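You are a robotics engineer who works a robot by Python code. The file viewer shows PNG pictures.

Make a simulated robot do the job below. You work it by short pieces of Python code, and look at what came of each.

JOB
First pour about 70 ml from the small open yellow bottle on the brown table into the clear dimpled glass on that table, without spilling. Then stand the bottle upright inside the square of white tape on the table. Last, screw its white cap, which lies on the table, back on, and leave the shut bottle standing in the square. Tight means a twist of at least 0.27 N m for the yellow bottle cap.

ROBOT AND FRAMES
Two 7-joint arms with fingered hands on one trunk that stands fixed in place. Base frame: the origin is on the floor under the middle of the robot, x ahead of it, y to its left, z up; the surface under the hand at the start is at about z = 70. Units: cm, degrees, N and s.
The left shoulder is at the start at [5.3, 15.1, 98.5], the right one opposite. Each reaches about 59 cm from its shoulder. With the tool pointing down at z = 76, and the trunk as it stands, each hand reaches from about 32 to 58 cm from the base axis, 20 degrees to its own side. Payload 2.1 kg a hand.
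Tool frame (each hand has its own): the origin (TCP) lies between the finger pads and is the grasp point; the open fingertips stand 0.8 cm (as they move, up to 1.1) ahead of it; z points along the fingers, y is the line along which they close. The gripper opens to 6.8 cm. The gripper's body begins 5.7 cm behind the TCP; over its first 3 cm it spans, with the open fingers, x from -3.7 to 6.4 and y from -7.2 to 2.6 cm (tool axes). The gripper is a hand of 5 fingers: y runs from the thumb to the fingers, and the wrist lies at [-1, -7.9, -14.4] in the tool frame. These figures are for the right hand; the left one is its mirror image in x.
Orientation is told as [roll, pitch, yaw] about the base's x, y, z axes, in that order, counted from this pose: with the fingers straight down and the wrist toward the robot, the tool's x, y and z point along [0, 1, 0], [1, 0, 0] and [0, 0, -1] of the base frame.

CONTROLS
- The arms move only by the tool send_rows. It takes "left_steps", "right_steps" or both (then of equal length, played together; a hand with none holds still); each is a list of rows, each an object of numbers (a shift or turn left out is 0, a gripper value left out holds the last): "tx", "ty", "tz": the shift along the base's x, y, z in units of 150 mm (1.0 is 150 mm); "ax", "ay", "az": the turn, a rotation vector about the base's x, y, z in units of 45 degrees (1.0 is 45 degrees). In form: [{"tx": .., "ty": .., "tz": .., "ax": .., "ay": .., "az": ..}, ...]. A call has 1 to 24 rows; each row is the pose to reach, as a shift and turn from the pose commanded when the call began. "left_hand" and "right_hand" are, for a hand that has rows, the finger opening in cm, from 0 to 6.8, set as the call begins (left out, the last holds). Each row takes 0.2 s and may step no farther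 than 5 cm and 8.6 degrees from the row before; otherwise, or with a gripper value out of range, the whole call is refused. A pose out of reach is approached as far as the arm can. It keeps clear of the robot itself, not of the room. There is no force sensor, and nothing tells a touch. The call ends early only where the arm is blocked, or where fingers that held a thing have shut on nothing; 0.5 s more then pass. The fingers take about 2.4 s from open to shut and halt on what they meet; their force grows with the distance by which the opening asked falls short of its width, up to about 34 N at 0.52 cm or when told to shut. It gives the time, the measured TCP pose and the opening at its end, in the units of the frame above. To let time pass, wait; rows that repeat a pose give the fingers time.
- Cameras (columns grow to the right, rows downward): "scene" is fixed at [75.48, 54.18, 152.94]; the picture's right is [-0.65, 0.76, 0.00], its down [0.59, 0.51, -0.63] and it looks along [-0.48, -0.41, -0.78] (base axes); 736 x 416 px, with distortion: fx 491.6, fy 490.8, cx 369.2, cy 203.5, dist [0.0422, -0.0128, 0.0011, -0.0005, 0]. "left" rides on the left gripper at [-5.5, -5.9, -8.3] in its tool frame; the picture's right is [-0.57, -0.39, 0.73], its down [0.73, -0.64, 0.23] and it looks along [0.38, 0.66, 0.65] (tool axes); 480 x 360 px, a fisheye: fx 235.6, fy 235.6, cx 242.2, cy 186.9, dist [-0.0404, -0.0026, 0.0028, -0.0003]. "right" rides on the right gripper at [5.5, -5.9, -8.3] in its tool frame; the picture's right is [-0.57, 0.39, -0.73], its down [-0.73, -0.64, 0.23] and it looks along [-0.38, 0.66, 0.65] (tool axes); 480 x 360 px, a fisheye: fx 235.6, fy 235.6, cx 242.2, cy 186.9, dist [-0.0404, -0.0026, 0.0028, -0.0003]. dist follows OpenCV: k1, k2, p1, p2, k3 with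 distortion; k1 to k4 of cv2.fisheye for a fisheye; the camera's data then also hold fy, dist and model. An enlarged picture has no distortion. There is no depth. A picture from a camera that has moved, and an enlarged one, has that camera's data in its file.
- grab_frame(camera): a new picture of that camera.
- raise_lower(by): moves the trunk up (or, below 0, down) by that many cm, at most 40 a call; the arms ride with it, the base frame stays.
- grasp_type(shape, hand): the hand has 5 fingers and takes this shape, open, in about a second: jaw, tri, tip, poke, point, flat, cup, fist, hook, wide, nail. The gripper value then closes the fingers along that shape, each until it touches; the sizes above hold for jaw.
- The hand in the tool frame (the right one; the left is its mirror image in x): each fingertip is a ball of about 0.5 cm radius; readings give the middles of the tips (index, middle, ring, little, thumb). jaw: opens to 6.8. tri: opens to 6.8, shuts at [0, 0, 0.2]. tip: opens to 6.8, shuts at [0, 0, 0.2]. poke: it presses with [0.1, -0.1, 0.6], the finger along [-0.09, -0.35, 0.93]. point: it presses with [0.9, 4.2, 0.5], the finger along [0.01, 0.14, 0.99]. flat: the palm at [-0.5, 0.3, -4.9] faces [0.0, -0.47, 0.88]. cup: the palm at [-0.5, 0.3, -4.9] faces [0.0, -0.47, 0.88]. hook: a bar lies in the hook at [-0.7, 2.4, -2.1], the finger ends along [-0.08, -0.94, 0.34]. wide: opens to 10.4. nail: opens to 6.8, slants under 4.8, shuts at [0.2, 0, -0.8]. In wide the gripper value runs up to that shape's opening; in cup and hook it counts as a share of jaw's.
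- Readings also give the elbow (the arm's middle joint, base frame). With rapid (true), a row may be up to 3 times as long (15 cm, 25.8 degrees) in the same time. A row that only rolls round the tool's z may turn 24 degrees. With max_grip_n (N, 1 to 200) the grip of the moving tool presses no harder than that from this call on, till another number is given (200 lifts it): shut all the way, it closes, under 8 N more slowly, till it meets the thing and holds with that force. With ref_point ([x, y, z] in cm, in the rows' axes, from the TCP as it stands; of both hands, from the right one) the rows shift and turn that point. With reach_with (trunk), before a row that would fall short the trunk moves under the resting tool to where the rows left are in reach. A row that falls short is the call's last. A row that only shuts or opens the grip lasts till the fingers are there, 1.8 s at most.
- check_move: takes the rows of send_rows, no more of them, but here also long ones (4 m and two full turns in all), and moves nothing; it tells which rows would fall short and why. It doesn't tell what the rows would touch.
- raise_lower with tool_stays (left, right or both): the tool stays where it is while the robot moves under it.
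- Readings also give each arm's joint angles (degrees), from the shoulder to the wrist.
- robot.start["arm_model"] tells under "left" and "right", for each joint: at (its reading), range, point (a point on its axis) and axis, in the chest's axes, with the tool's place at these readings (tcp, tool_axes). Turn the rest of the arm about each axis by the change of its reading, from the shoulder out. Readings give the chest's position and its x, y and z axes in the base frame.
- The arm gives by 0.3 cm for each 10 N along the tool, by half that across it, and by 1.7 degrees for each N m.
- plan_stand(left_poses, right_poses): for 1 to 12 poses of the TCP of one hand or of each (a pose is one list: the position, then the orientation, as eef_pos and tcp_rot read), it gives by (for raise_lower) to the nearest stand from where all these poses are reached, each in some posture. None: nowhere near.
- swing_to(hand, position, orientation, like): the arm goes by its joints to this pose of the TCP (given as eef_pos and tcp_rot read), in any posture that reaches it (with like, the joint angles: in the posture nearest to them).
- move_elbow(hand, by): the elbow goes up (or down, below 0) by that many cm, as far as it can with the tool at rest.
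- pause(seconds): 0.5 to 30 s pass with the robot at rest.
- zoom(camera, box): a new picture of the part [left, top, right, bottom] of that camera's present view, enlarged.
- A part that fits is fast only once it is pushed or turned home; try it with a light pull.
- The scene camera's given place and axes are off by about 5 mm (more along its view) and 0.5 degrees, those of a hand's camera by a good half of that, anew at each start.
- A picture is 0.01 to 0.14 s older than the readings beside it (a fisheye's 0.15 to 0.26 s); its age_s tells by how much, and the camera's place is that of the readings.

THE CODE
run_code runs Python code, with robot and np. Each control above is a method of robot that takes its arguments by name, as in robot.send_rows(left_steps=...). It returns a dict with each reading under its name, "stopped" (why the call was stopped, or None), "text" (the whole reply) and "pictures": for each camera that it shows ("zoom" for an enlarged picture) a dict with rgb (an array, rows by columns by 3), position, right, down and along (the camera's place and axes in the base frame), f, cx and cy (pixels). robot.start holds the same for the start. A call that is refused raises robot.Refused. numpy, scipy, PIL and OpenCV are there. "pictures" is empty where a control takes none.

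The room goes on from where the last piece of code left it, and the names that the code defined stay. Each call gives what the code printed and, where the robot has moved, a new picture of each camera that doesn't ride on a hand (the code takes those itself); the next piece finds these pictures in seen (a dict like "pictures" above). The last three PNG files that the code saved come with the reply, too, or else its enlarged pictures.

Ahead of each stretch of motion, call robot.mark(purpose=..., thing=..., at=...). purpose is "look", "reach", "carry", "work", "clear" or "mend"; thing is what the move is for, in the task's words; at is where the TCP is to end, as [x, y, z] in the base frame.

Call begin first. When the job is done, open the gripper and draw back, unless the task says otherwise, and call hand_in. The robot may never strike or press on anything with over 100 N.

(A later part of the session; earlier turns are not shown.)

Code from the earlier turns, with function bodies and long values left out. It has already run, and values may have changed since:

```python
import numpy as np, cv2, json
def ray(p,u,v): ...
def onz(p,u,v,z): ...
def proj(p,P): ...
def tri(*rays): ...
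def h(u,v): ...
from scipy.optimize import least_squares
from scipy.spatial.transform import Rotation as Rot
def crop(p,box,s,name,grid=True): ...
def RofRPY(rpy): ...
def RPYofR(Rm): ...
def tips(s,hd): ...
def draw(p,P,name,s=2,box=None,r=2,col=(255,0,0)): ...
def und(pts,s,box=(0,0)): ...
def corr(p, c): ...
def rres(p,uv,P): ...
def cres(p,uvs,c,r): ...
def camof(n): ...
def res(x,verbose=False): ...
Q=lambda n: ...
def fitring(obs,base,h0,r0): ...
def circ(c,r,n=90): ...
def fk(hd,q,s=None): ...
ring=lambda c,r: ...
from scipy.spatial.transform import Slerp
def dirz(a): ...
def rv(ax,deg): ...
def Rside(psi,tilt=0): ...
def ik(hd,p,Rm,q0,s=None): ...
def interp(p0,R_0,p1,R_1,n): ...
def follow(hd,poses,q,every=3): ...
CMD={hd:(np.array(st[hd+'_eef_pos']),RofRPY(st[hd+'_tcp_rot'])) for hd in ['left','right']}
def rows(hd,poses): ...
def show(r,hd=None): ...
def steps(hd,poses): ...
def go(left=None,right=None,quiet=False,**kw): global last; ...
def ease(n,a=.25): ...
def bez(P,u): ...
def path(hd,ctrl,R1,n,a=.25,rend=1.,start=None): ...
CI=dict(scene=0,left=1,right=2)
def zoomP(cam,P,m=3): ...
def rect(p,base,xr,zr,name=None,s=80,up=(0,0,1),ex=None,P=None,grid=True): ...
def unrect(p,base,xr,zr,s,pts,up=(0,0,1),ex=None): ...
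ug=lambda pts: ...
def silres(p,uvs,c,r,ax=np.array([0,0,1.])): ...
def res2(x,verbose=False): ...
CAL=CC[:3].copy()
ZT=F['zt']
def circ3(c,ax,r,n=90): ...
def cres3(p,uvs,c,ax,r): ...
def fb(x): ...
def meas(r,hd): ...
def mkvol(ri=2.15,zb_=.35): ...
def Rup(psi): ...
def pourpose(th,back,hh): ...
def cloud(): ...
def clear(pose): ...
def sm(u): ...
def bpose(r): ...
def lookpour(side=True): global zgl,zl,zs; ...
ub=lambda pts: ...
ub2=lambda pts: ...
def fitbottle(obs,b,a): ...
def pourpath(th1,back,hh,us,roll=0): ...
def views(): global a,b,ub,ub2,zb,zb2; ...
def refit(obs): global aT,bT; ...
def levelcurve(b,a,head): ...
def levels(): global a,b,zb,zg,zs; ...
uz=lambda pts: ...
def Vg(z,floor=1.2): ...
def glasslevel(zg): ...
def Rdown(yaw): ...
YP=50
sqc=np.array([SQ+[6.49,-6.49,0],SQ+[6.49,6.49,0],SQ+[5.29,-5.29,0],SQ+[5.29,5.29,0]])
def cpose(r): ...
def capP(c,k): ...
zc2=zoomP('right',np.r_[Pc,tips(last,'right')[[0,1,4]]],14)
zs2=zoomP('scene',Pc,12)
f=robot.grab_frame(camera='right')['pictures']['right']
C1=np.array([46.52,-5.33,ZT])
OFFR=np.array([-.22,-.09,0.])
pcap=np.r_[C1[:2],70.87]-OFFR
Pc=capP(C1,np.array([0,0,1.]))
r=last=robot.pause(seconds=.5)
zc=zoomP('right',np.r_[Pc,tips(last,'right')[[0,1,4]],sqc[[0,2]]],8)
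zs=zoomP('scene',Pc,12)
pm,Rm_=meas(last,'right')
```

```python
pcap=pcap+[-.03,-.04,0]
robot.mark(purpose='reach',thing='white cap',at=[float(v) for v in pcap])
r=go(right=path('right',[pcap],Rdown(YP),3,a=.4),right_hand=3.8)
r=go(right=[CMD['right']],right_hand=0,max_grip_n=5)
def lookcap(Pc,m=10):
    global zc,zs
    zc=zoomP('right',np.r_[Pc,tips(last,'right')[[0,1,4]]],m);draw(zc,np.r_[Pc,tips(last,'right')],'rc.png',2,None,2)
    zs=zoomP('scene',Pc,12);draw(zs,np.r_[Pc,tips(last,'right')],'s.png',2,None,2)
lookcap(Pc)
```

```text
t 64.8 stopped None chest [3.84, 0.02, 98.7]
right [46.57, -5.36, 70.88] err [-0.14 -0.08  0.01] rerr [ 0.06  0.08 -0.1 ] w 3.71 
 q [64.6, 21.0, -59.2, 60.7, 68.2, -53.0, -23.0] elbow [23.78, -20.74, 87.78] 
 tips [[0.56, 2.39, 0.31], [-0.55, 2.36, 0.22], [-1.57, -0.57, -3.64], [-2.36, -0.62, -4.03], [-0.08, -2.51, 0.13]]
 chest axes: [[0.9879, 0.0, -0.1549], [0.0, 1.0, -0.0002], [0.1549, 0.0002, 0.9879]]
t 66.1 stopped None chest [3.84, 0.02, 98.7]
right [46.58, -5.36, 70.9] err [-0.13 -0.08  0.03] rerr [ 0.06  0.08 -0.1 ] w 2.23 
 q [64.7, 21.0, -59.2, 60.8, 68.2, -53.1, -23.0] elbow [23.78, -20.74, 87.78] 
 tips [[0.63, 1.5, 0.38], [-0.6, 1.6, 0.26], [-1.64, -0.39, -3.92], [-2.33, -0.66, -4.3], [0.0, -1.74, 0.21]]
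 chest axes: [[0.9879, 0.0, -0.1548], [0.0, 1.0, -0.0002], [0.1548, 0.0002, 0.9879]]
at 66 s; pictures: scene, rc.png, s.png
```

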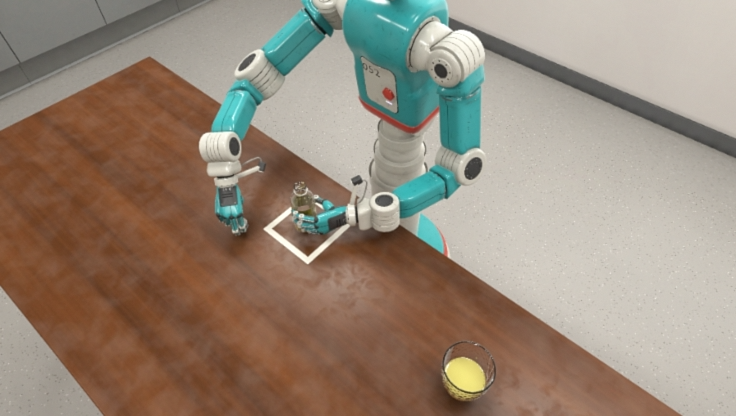

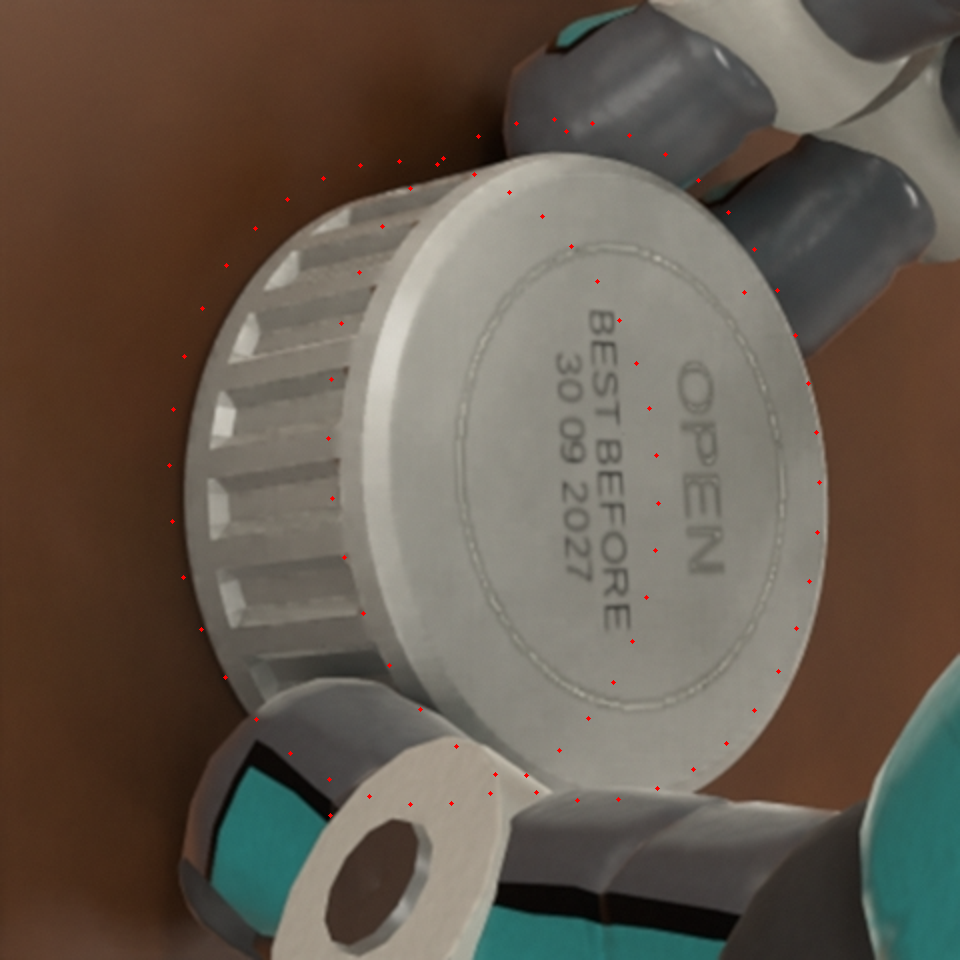

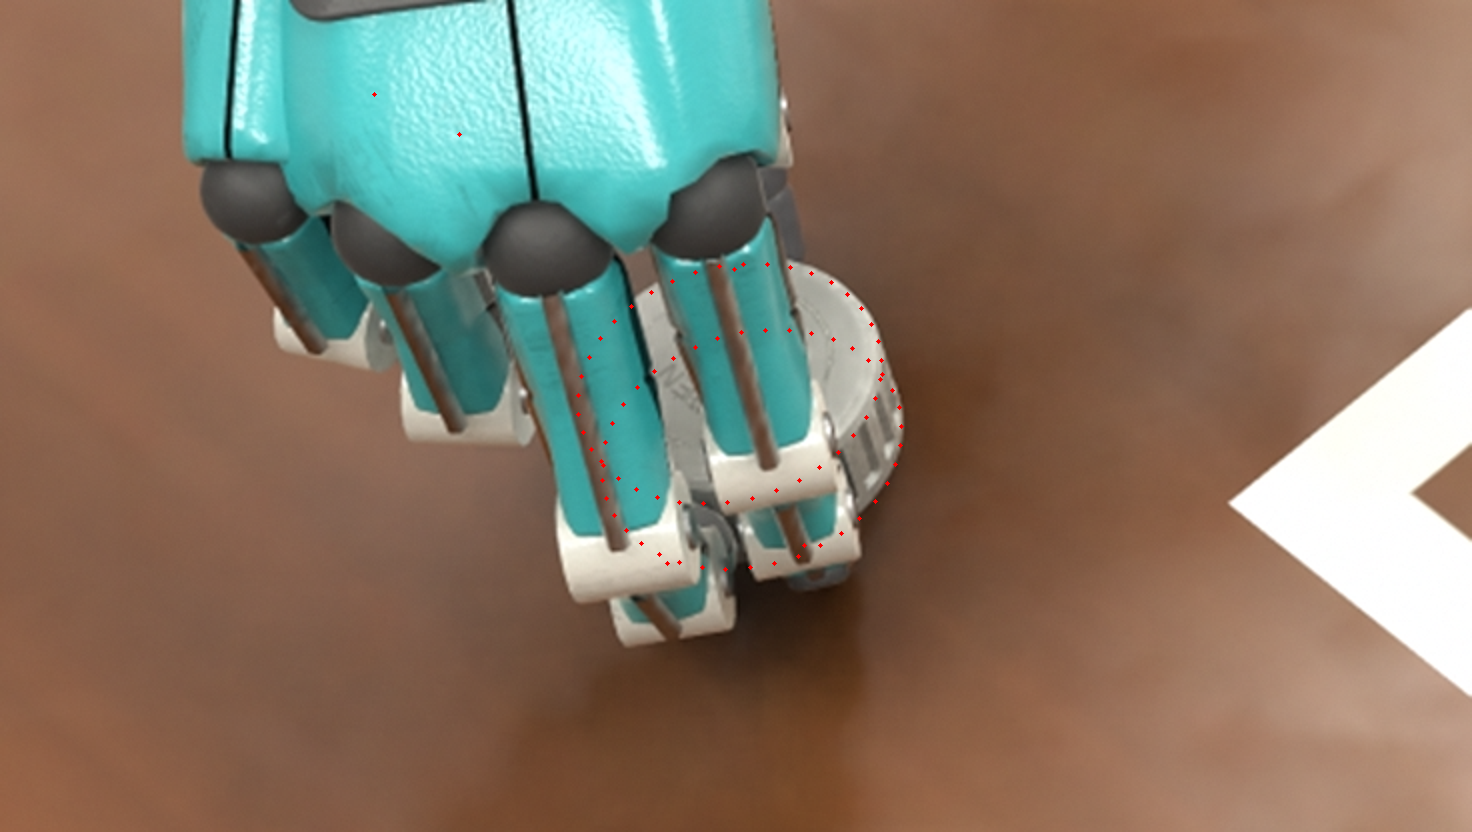

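```python
CAL[2][:2]+= [-.03,-.07]
def toolcam(z,hd,r):
    pm,Rm_=meas(r,hd);q=dict(z['raw'] if 'raw' in z else z)
    for k_ in ('right','down','along'): q[k_]=Rm_.T@q[k_]
    q['position']=np.array([5.52 if hd=='right' else -5.48,-5.86,-8.27])
    return corr(q,CAL[CI[hd]])
zt=toolcam(zc,'right',last)
oR=[(zt,und([(565,153),(828,510),(338,480),(400,250),(740,240),(770,715),(400,690)],2),1.03,1.4),(zt,und([(612,245),(783,490),(635,708),(460,460)],2),1.1,.97),(zt,und([(184,490),(235,310),(225,670),(320,215)],2),0,1.4)]
cT,kT=fitbottle(oR,np.array([0,0,.8]),np.array([0,0,-1.]));print(cT,kT*57.3)
M0=np.array([37.27,4.36,82.13])
Y0=135
pe=M0+[0,0,1.6]-OFFR;p0=CMD['right'][0]
ctrl=[p0+[0,0,7],p0+[-1,1,15],pe+[1,-1,3.0],pe]
n=16;sl=Slerp([0,1],Rot.from_matrix([CMD['right'][1],Rdown(Y0)]))
us=ease(n,.25);ur=np.r_[0,ease(n-1,.2)]
ps=[(bez([p0]+ctrl,u),sl(min(1,w)).as_matrix()) for u,w in zip(us,ur)]
print(np.array([np.r_[np.linalg.norm(p[:2]-M0[:2]),p[2]] for p,_ in ps]).T,steps('right',ps).max(0))
ck=robot.check_move(right_steps=rows('right',ps))['text'];print(ck)
tw=[(pe-[0,0,1.6],Rdown(y)) for y in np.linspace(Y0,-60,14)]
print(robot.check_move(right_steps=rows('right',ps[1::2]+tw))['text'])
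if ck.startswith('every'):
    robot.mark(purpose='carry',thing='white cap to the bottle mouth',at=[float(v) for v in pe-[0,0,1.5]])
    r=go(right=ps+[ps[-1]])
    c,k=cpose(last);Pc=np.r_[capP(c,k),circ(M0,1.19,40),circ(M0-[0,0,1.08],1.33,40)]
    lookcap(Pc,4)
    zl=zoomP('left',Pc,10);_=rect(zl,M0,(-3,3),(-2.5,3.5),'l.png',150,P=Pc)
```

```text
res [ 0.   -0.02 -0.    0.03  0.02 -0.01 -0.02  0.01  0.    0.03 -0.02 -0.07  0.02 -0.01  0.01 -0.  ]
[-0.03 -0.05  0.84] [ -0.47  -0.5  -57.3 ]
[[13.49 13.48 13.39 13.13 12.58 11.72 10.56  9.13  7.47  5.69  3.9   2.25  1.07  0.47  0.27  0.24]
 [71.16 72.04 73.52 75.56 77.78 79.81 81.57 83.01 84.1  84.81 85.12 85.03 84.64 84.19 83.85 83.73]] [2.29 7.08]
every row is in reach
right fingertips at the last pose, as now bent (base frame): [[35.8, 5.0, 83.5], [36.6, 5.9, 83.5], [38.8, 5.1, 87.7], [39.4, 5.6, 88.1], [38.6, 3.1, 83.6]]
every row is in reach
right fingertips at the last pose, as now bent (base frame): [[38.6, 3.4, 81.9], [37.6, 2.7, 81.9], [35.6, 4.0, 86.1], [35.0, 3.7, 86.5], [36.4, 5.9, 82.0]]
t 70.4 stopped None chest [3.83, 0.13, 98.87]
right [37.34, 4.47, 83.86] err [-0.15  0.02  0.13] rerr [-0.14  0.28  0.1 ] w 2.21 
 q [87.3, -1.4, -62.1, 46.4, 99.7, -101.1, -85.3] elbow [26.91, -12.21, 95.35] 
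 tips [[0.63, 1.5, 0.38], [-0.6, 1.6, 0.26], [-1.45, -0.32, -4.19], [-2.4, -0.5, -4.49], [0.12, -1.78, 0.21]]
 chest axes: [[0.9881, -0.0001, -0.154], [0.0, 1.0, -0.0007], [0.154, 0.0007, 0.9881]]
at 70 s; pictures: scene, rc.png, s.png, l.png
```

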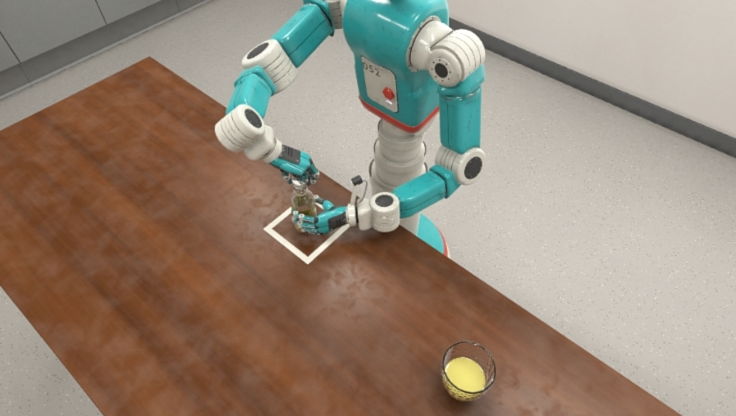

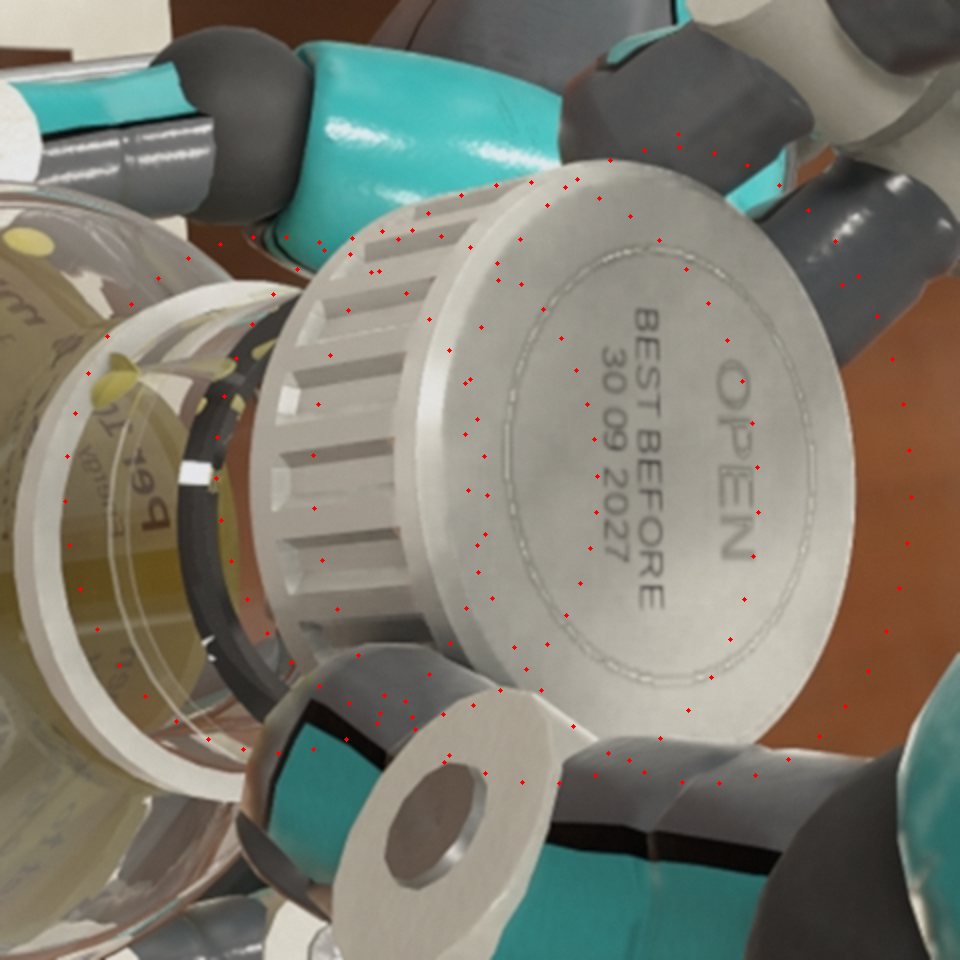

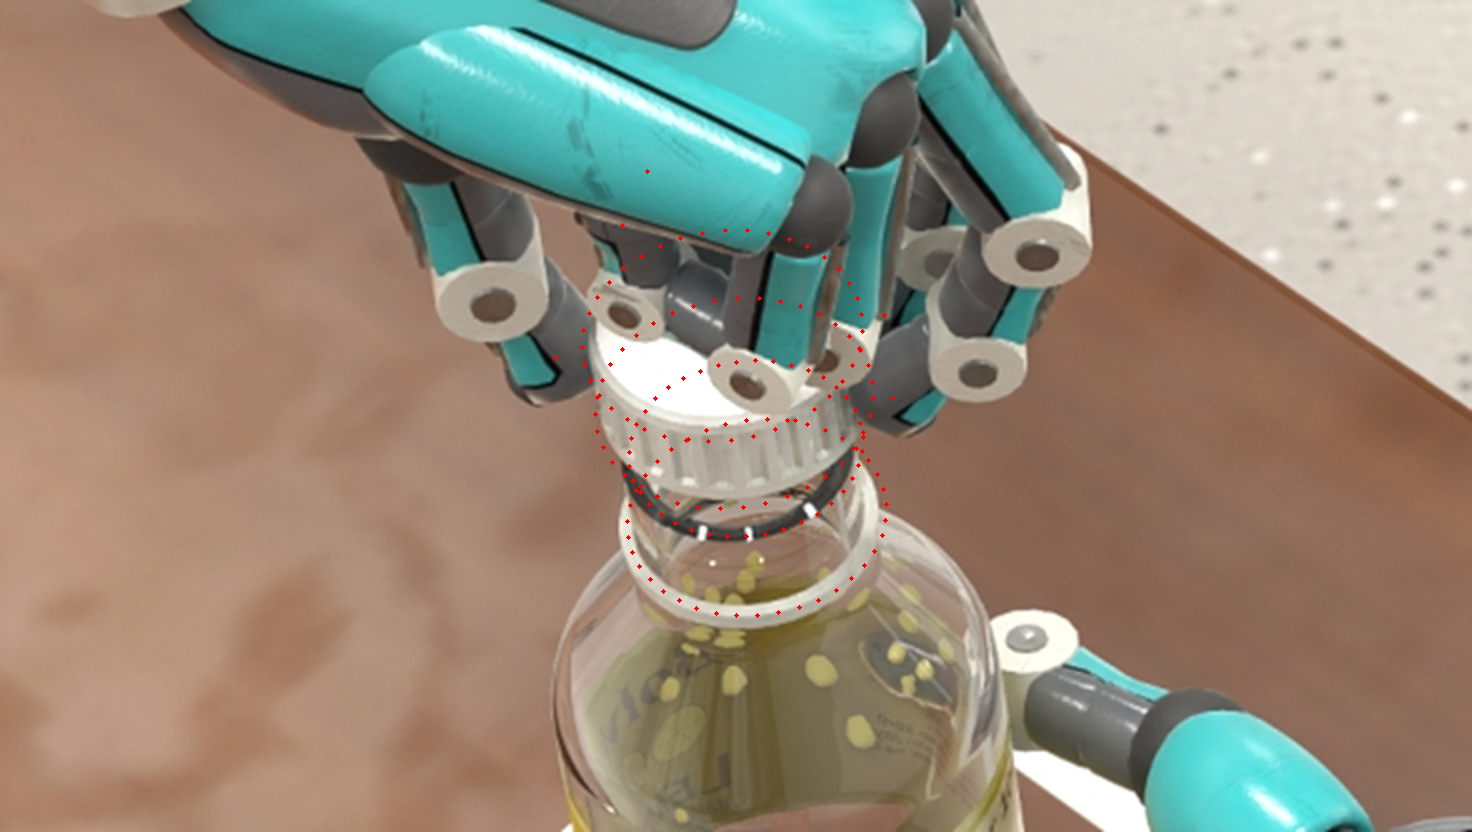

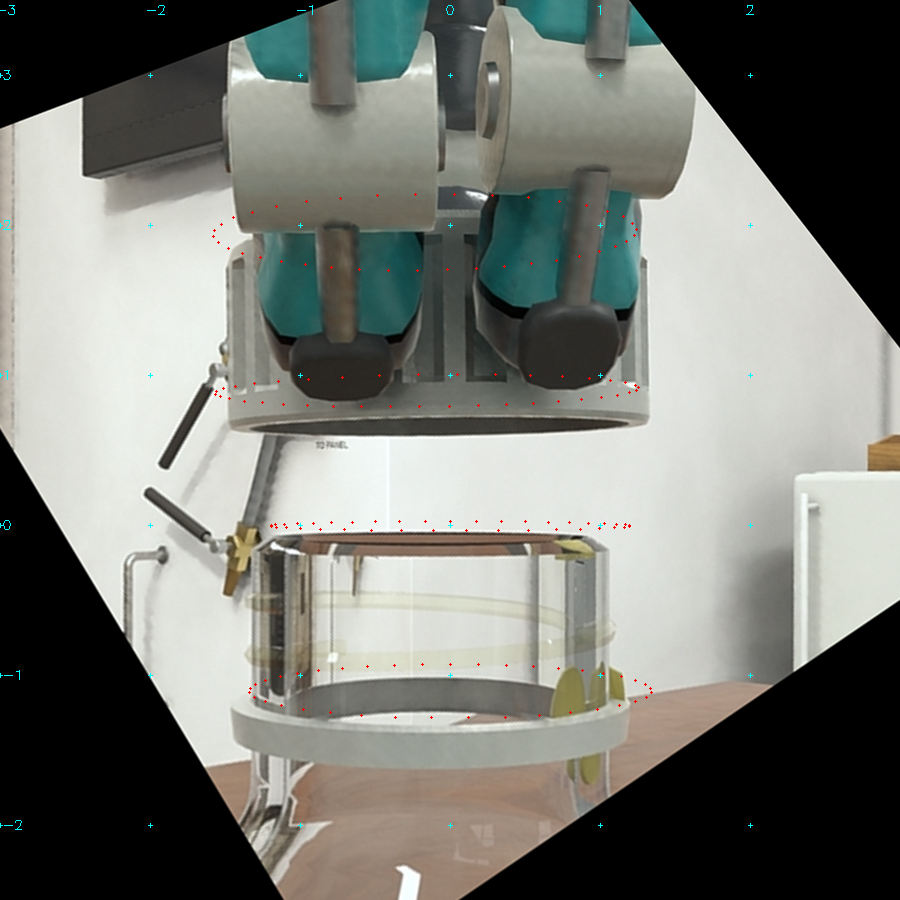

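```python
M0=M0+[.08,.05,-.08]
pon=CMD['right'][0]+[.035,.035,-1.5]
robot.mark(purpose='carry',thing='white cap onto the bottle neck',at=[float(v) for v in pon])
ps=path('right',[pon],Rdown(Y0),5,a=.4)
r=go(right=ps+[ps[-1]]);print(r['left_eef_pos'],r['left_fingertips'])
def look3():
    global zl
    Pc=np.r_[circ(M0-[0,0,1.1],1.33,40)]
    lookcap(np.r_[Pc,circ(M0+[0,0,.3],1.4,20)],4)
    zl=zoomP('left',np.r_[Pc,circ(M0+[0,0,1.5],1.6)],12);_=rect(zl,M0,(-3,3),(-2.5,2.5),'l.png',150,P=Pc)
look3()
```

```text
t 71.7 stopped None chest [3.8, -0.01, 98.9]
right [37.28, 4.3, 82.49] err [-0.24 -0.19  0.26] rerr [-0.14  0.14  0.1 ] w 2.46 
 q [85.7, -1.8, -62.6, 45.1, 98.5, -99.9, -87.2] elbow [27.01, -12.02, 94.54] 
 tips [[0.69, 1.6, 0.29], [-0.64, 1.66, 0.19], [-1.69, -0.3, -4.23], [-2.43, -0.38, -4.64], [0.08, -1.78, 0.19]]
 chest axes: [[0.9882, -0.0001, -0.1533], [0.0, 1.0, -0.0007], [0.1533, 0.0007, 0.9882]]
[37.89, 4.34, 76.22] [[-0.45, 2.0, 0.3], [0.58, 2.08, 0.19], [1.86, 1.92, -0.02], [2.85, 1.62, -0.79], [-0.44, -2.9, 0.27]]
at 72 s; pictures: scene, rc.png, s.png, l.png
```

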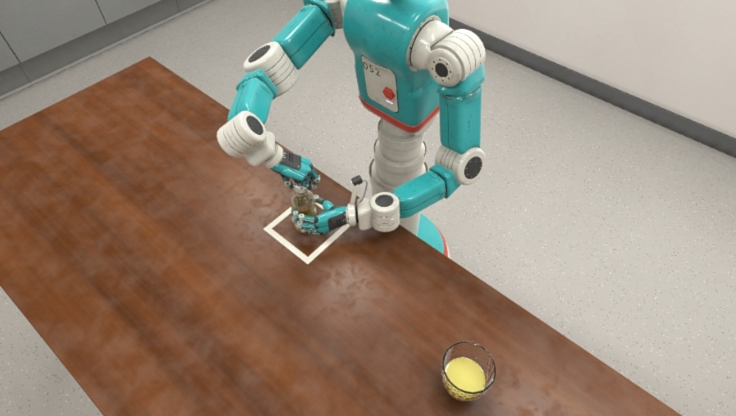

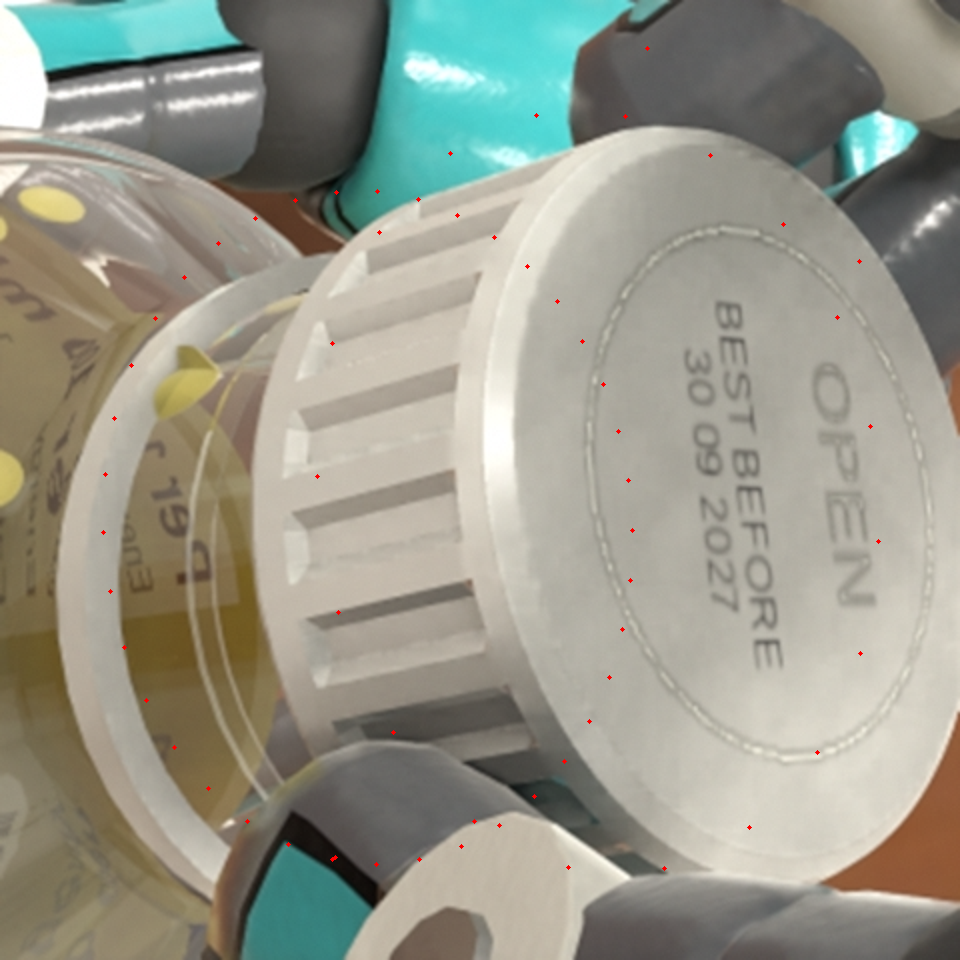

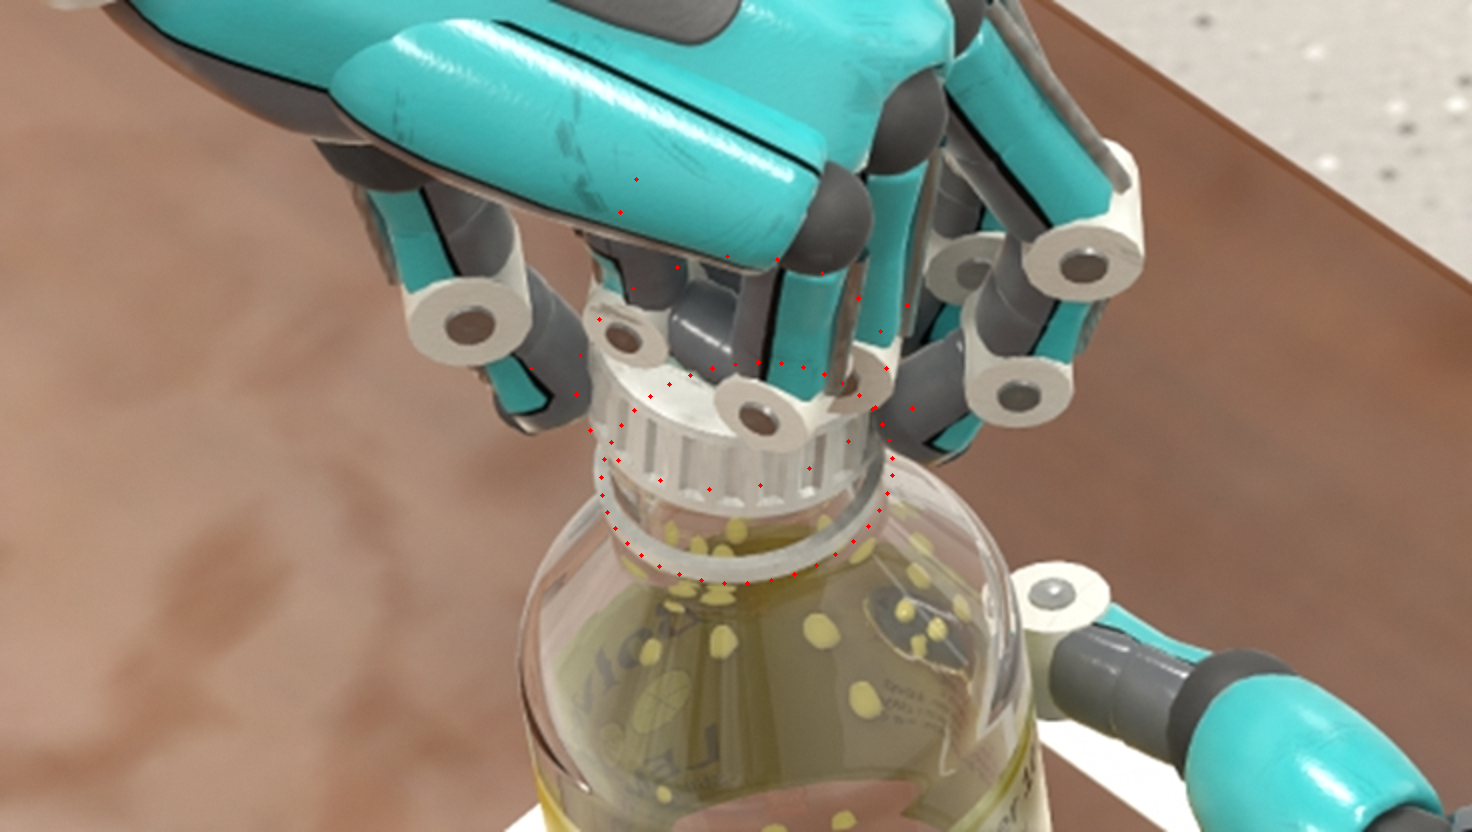

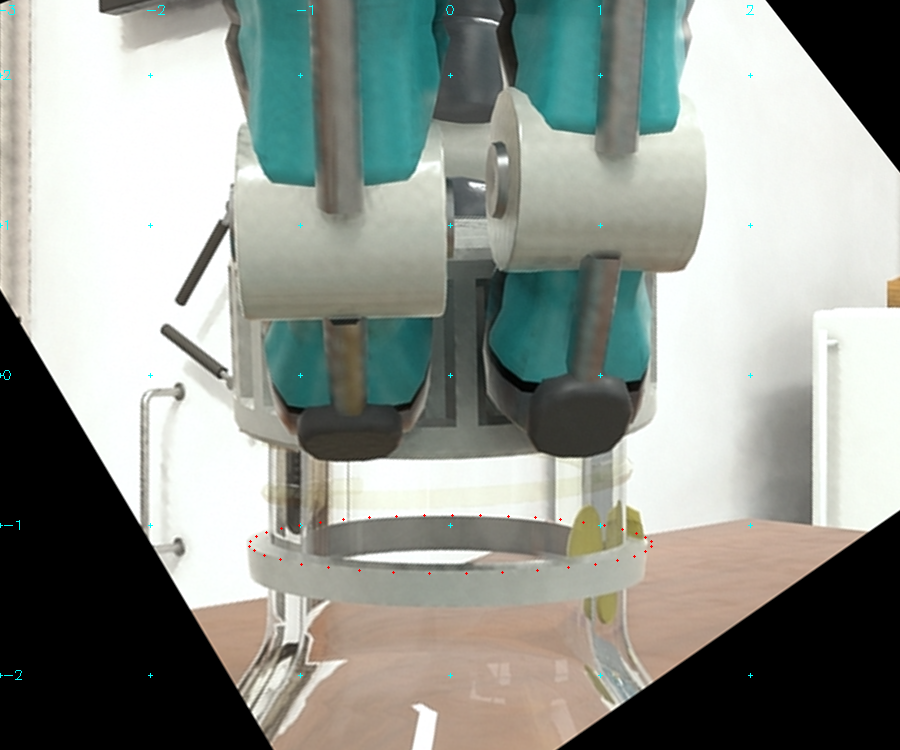

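```python
ul=lambda pts:unrect(zl,M0,(-3,3),(-2.5,2.5),150,pts)
zt=toolcam(zc,'right',last)
oR=[(zt,und([(670,126),(456,430),(510,225),(560,750),(780,882),(880,260),(900,820)],2),1.03,1.4),(zt,und([(730,229),(930,540),(800,756),(590,450)],2),1.1,.97),(zt,und([(252,490),(290,320),(300,720),(370,225)],2),0,1.4)]
c_,k_=fitbottle(oR,np.array([0,0,.8]),np.array([0,0,-1.]));print('cap in tool',c_,k_*57.3)
s=least_squares(lambda x:cres3(zt,und([(57,600),(100,410),(220,285),(100,770),(190,885)],2),x,np.array([0,0,1.]),1.33),[0,0,1.8]);print('ring bottom in tool',s.x,s.fun)
oS=[(zs,und([(745,518),(670,503),(820,503),(620,460),(865,465)],2),0,1.4),(zs,und([(585,340),(620,405),(690,435)],2),1.03,1.4),(zl,ul([(450,459),(238,428),(654,420),(290,445)]),0,1.4),(zl,ul([(230,300),(657,300)]),None,1.4)]
c,k=fitbottle(oS,M0-[0,0,.35],np.array([0,0,1.]));print(c-M0,k*57.3)
```

```text
res [-0.   -0.03  0.03 -0.01  0.01 -0.02  0.   -0.02 -0.01  0.03 -0.01 -0.07  0.02  0.02  0.02 -0.  ]
cap in tool [ 0.   -0.05  0.66] [ -0.32   7.48 -56.81]
ring bottom in tool [-0.01 -0.13  1.84] [ 0.    0.   -0.   -0.01  0.  ]
res [ 0.   -0.03 -0.03 -0.02 -0.11 -0.03  0.04  0.07 -0.03  0.02  0.07  0.03  0.03  0.04 -0.05]
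[ 0.01 -0.04 -0.13] [-7.23  9.75 56.  ]
at 72 s; pictures: none, as the robot has not moved
```

```python
p0,R_0=CMD['right'];yv=R_0[:,1]
ps=[(p0-yv*s_+[0,0,z_],R_0) for s_,z_ in [(.1,.18),(.18,.15),(.18,-.05),(.16,-.25),(.15,-.38),(.15,-.38)]]
robot.mark(purpose='mend',thing='white cap: seat it level on the neck',at=[float(v) for v in ps[-1][0]])
r=go(right=ps);print(r['left_eef_pos'],r['left_fingertips'])
look3()
```

```text
t 73.0 stopped None chest [3.8, 0.0, 98.9]
right [37.33, 4.21, 82.06] err [-0.3  -0.17  0.21] rerr [-0.    0.28  0.1 ] w 2.45 
 q [85.4, -1.9, -62.6, 44.4, 98.3, -99.7, -88.0] elbow [26.61, -11.92, 94.87] 
 tips [[0.62, 1.49, 0.11], [-0.64, 1.66, 0.19], [-1.69, -0.3, -4.23], [-2.43, -0.38, -4.64], [0.13, -1.86, 0.15]]
 chest axes: [[0.9882, -0.0001, -0.1532], [0.0, 1.0, -0.0008], [0.1532, 0.0008, 0.9882]]
[37.9, 4.34, 76.22] [[-0.48, 2.01, 0.26], [0.58, 2.08, 0.19], [1.86, 1.92, -0.02], [2.85, 1.62, -0.79], [-0.44, -2.9, 0.27]]
at 73 s; pictures: scene, rc.png, s.png, l.png
```

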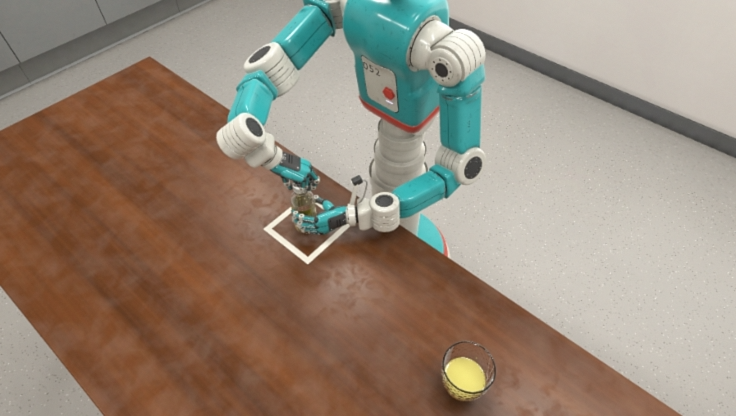

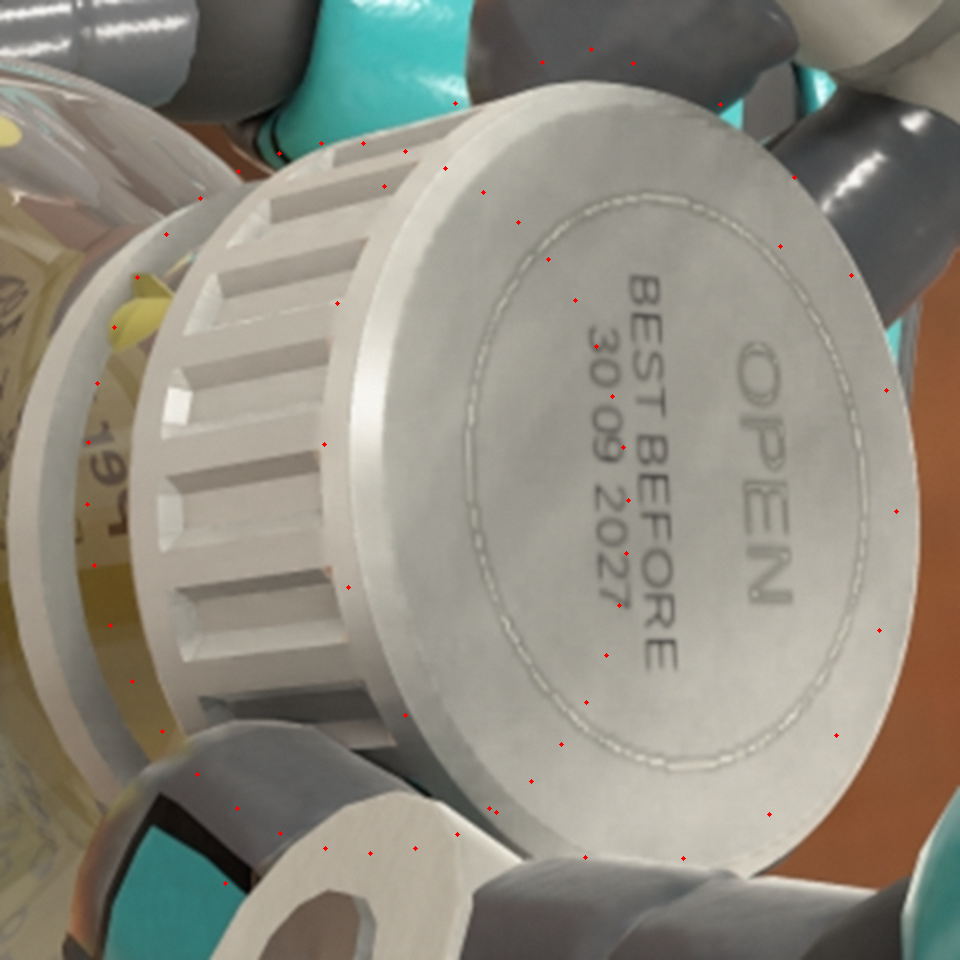

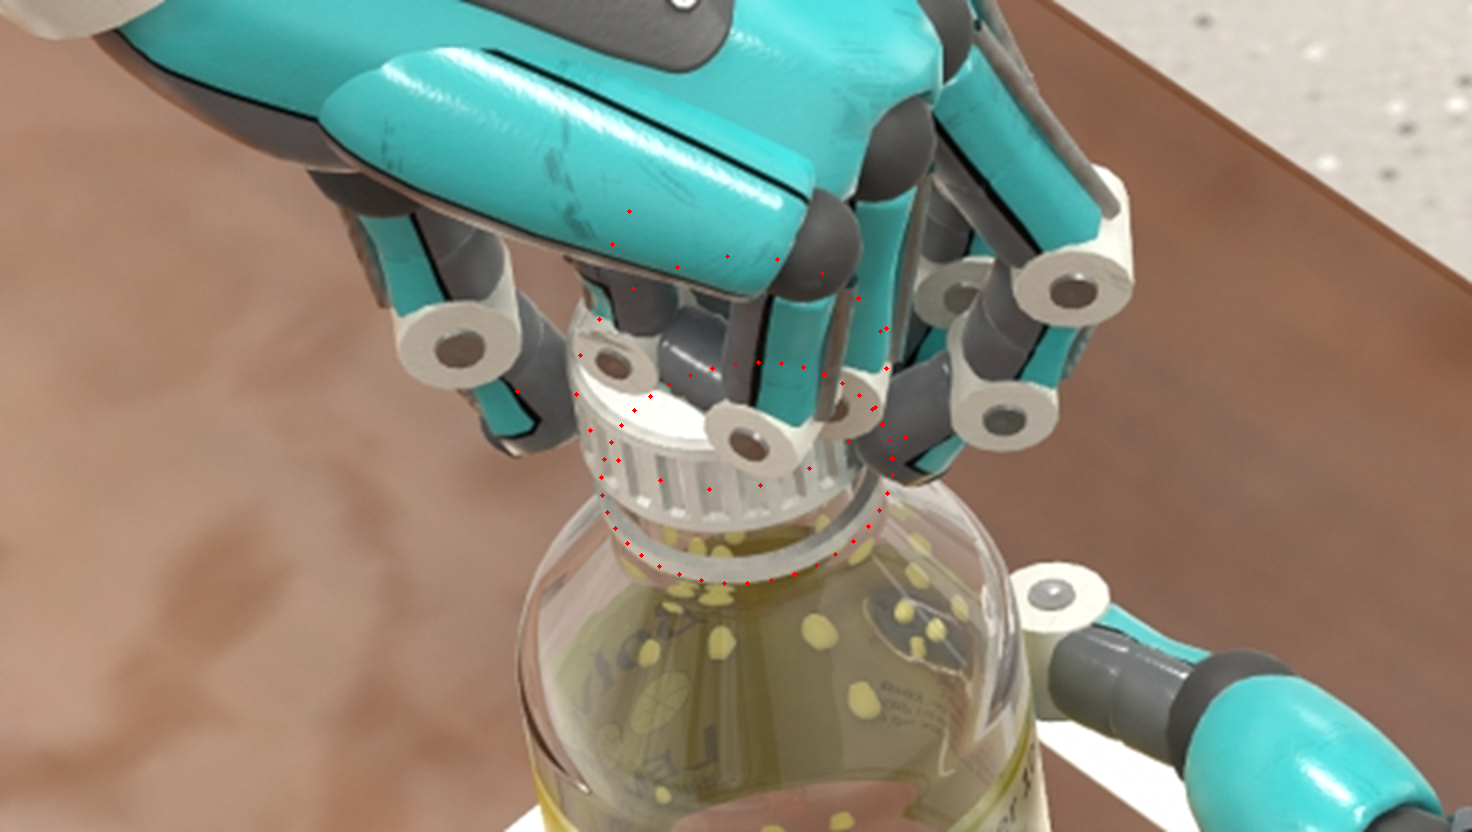

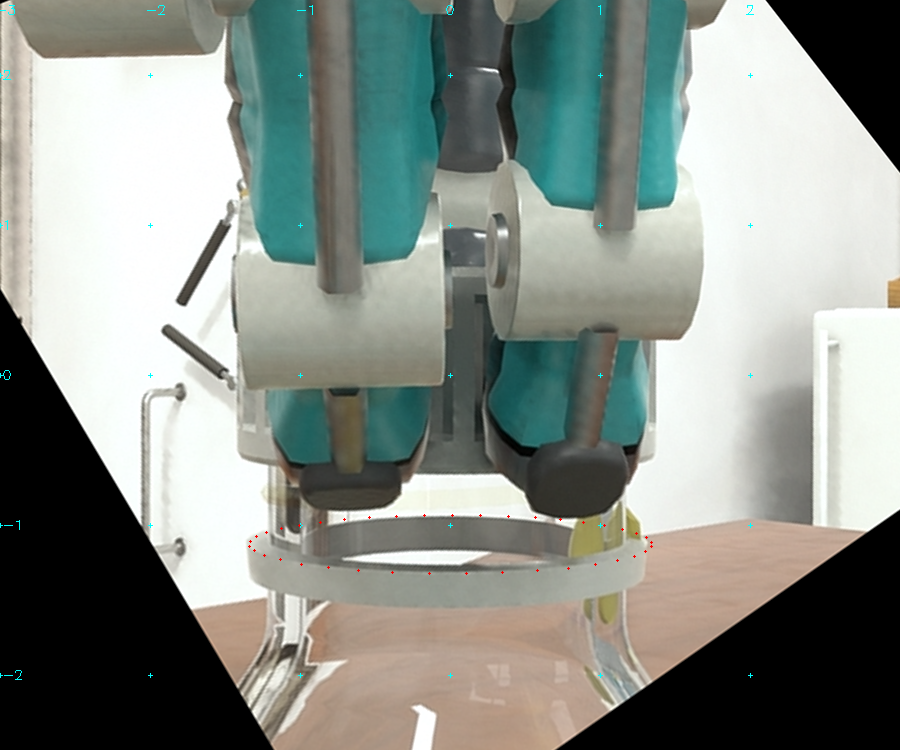

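```python
zt=toolcam(zc,'right',last)
oR=[(zt,und([(590,80),(322,470),(385,205),(410,745),(920,520),(800,180),(850,770)],2),1.03,1.4),(zt,und([(650,196),(866,500),(680,768),(469,460)],2),1.1,.97),(zt,und([(129,500),(175,290),(175,710),(270,178)],2),0,1.4)]
cT,kT=fitbottle(oR,np.array([0,0,.8]),np.array([0,0,-1.]));print('cap in tool',cT,kT*57.3)
def textang(zt,p1,p2,z):
    A,B=[onz(zt,*uv,z) for uv in und([p1,p2],2)];return np.degrees(np.arctan2(*(B-A)[[1,0]]))
print('text',textang(zt,(645,275),(662,670),cT[2]-1.1))
def twist(y1,n,dz=0,a=.2,piv=None,shift=(0,0,0)):
    p0,R_0=CMD['right'];y0=RPYofR(R_0)[2];piv=np.zeros(3) if piv is None else np.array(piv)
    return [(p0+R_0@piv-Rdown(y0+(y1-y0)*u)@piv+np.array([0,0,dz])*u+np.array(shift)*u,Rdown(y0+(y1-y0)*u)) for u in ease(n,a)]
ps=twist(-50,15,-.12,piv=[0,-.05,0])
ck=robot.check_move(right_steps=rows('right',ps))['text'];print(ck,steps('right',ps).max(0))
if ck.startswith('every') and np.hypot(*kT[:2])<.06:
    robot.mark(purpose='work',thing='screw the white cap on',at=[float(v) for v in ps[-1][0]])
    try: r=go(right=ps+[ps[-1]],right_hand=0,max_grip_n=7)
    except robot.Refused as e:
        print(e);ps=twist(-48,24,-.12,a=.1,piv=[0,-.05,0]);r=go(right=ps,right_hand=0,max_grip_n=7)
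    print(r['left_eef_pos'],r['left_tcp_rot'],r['left_fingertips'])
    look3()
```

```text
res [-0.   -0.02  0.03  0.02 -0.    0.   -0.   -0.03 -0.01  0.04 -0.01 -0.06  0.01  0.01  0.01 -0.01]
cap in tool [-0.01 -0.06  0.54] [  0.43   0.53 -57.3 ]
text -128.89322716998882
right hand would fall short: row 14, 15 (row 14: the arm is stretched; short by 0.2 cm and 164.0 degrees; another posture of the arm reaches the last pose; with reach_with the robot looks for a place from which the rows are in reach)
right fingertips at the last pose, as now bent (base frame): [[38.9, 3.5, 81.6], [38.1, 2.6, 81.6], [36.0, 3.4, 86.0], [35.4, 3.0, 86.4], [36.4, 5.7, 81.6]] [ 0.02 15.42]
at 73 s; pictures: scene
```

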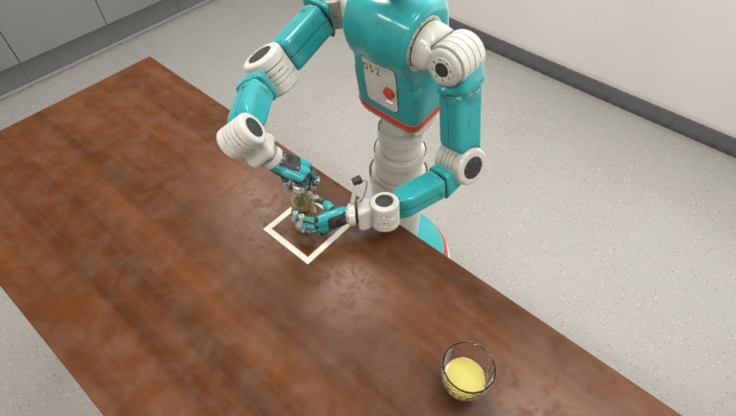

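```python
ps=twist(-35,14,-.12,piv=[0,-.05,0])
ck=robot.check_move(right_steps=rows('right',ps))['text'];print(ck,steps('right',ps).max(0))
if ck.startswith('every'):
    robot.mark(purpose='work',thing='screw the white cap on',at=[float(v) for v in ps[-1][0]])
    try: r=go(right=ps+[ps[-1]],right_hand=0,max_grip_n=7)
    except robot.Refused as e:
        print(e);ps=twist(-35,23,-.12,a=.1,piv=[0,-.05,0]);r=go(right=ps+[ps[-1]],right_hand=0,max_grip_n=7)
    print(r['left_eef_pos'],r['left_tcp_rot'],r['left_fingertips'])
    look3()
```

```text
every row is in reach
right fingertips at the last pose, as now bent (base frame): [[39.1, 3.9, 81.6], [38.5, 2.8, 81.6], [36.3, 3.0, 86.0], [35.8, 2.5, 86.4], [36.1, 5.4, 81.6]] [ 0.02 15.16]
t 76.2 stopped None chest [3.8, 0.02, 98.88]
right [37.42, 4.25, 81.94] err [-0.29 -0.06  0.21] rerr [-0.09 -0.3   0.  ] w 2.38 
 q [89.6, -1.1, -85.6, 87.9, 47.3, -112.9, 115.3] elbow [26.97, -11.93, 95.21] 
 tips [[0.62, 1.49, 0.11], [-0.64, 1.66, 0.19], [-1.68, -0.22, -4.32], [-2.43, -0.38, -4.64], [0.1, -1.71, 0.22]]
 chest axes: [[0.9882, -0.0002, -0.1533], [0.0, 1.0, -0.001], [0.1533, 0.001, 0.9882]]
[37.89, 4.35, 76.26] [-83.3, -4.9, 7.8] [[-0.48, 2.01, 0.26], [0.58, 2.08, 0.19], [1.86, 1.92, -0.02], [2.85, 1.62, -0.79], [-0.48, -2.83, 0.2]]
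at 76 s; pictures: scene, rc.png, s.png, l.png
```

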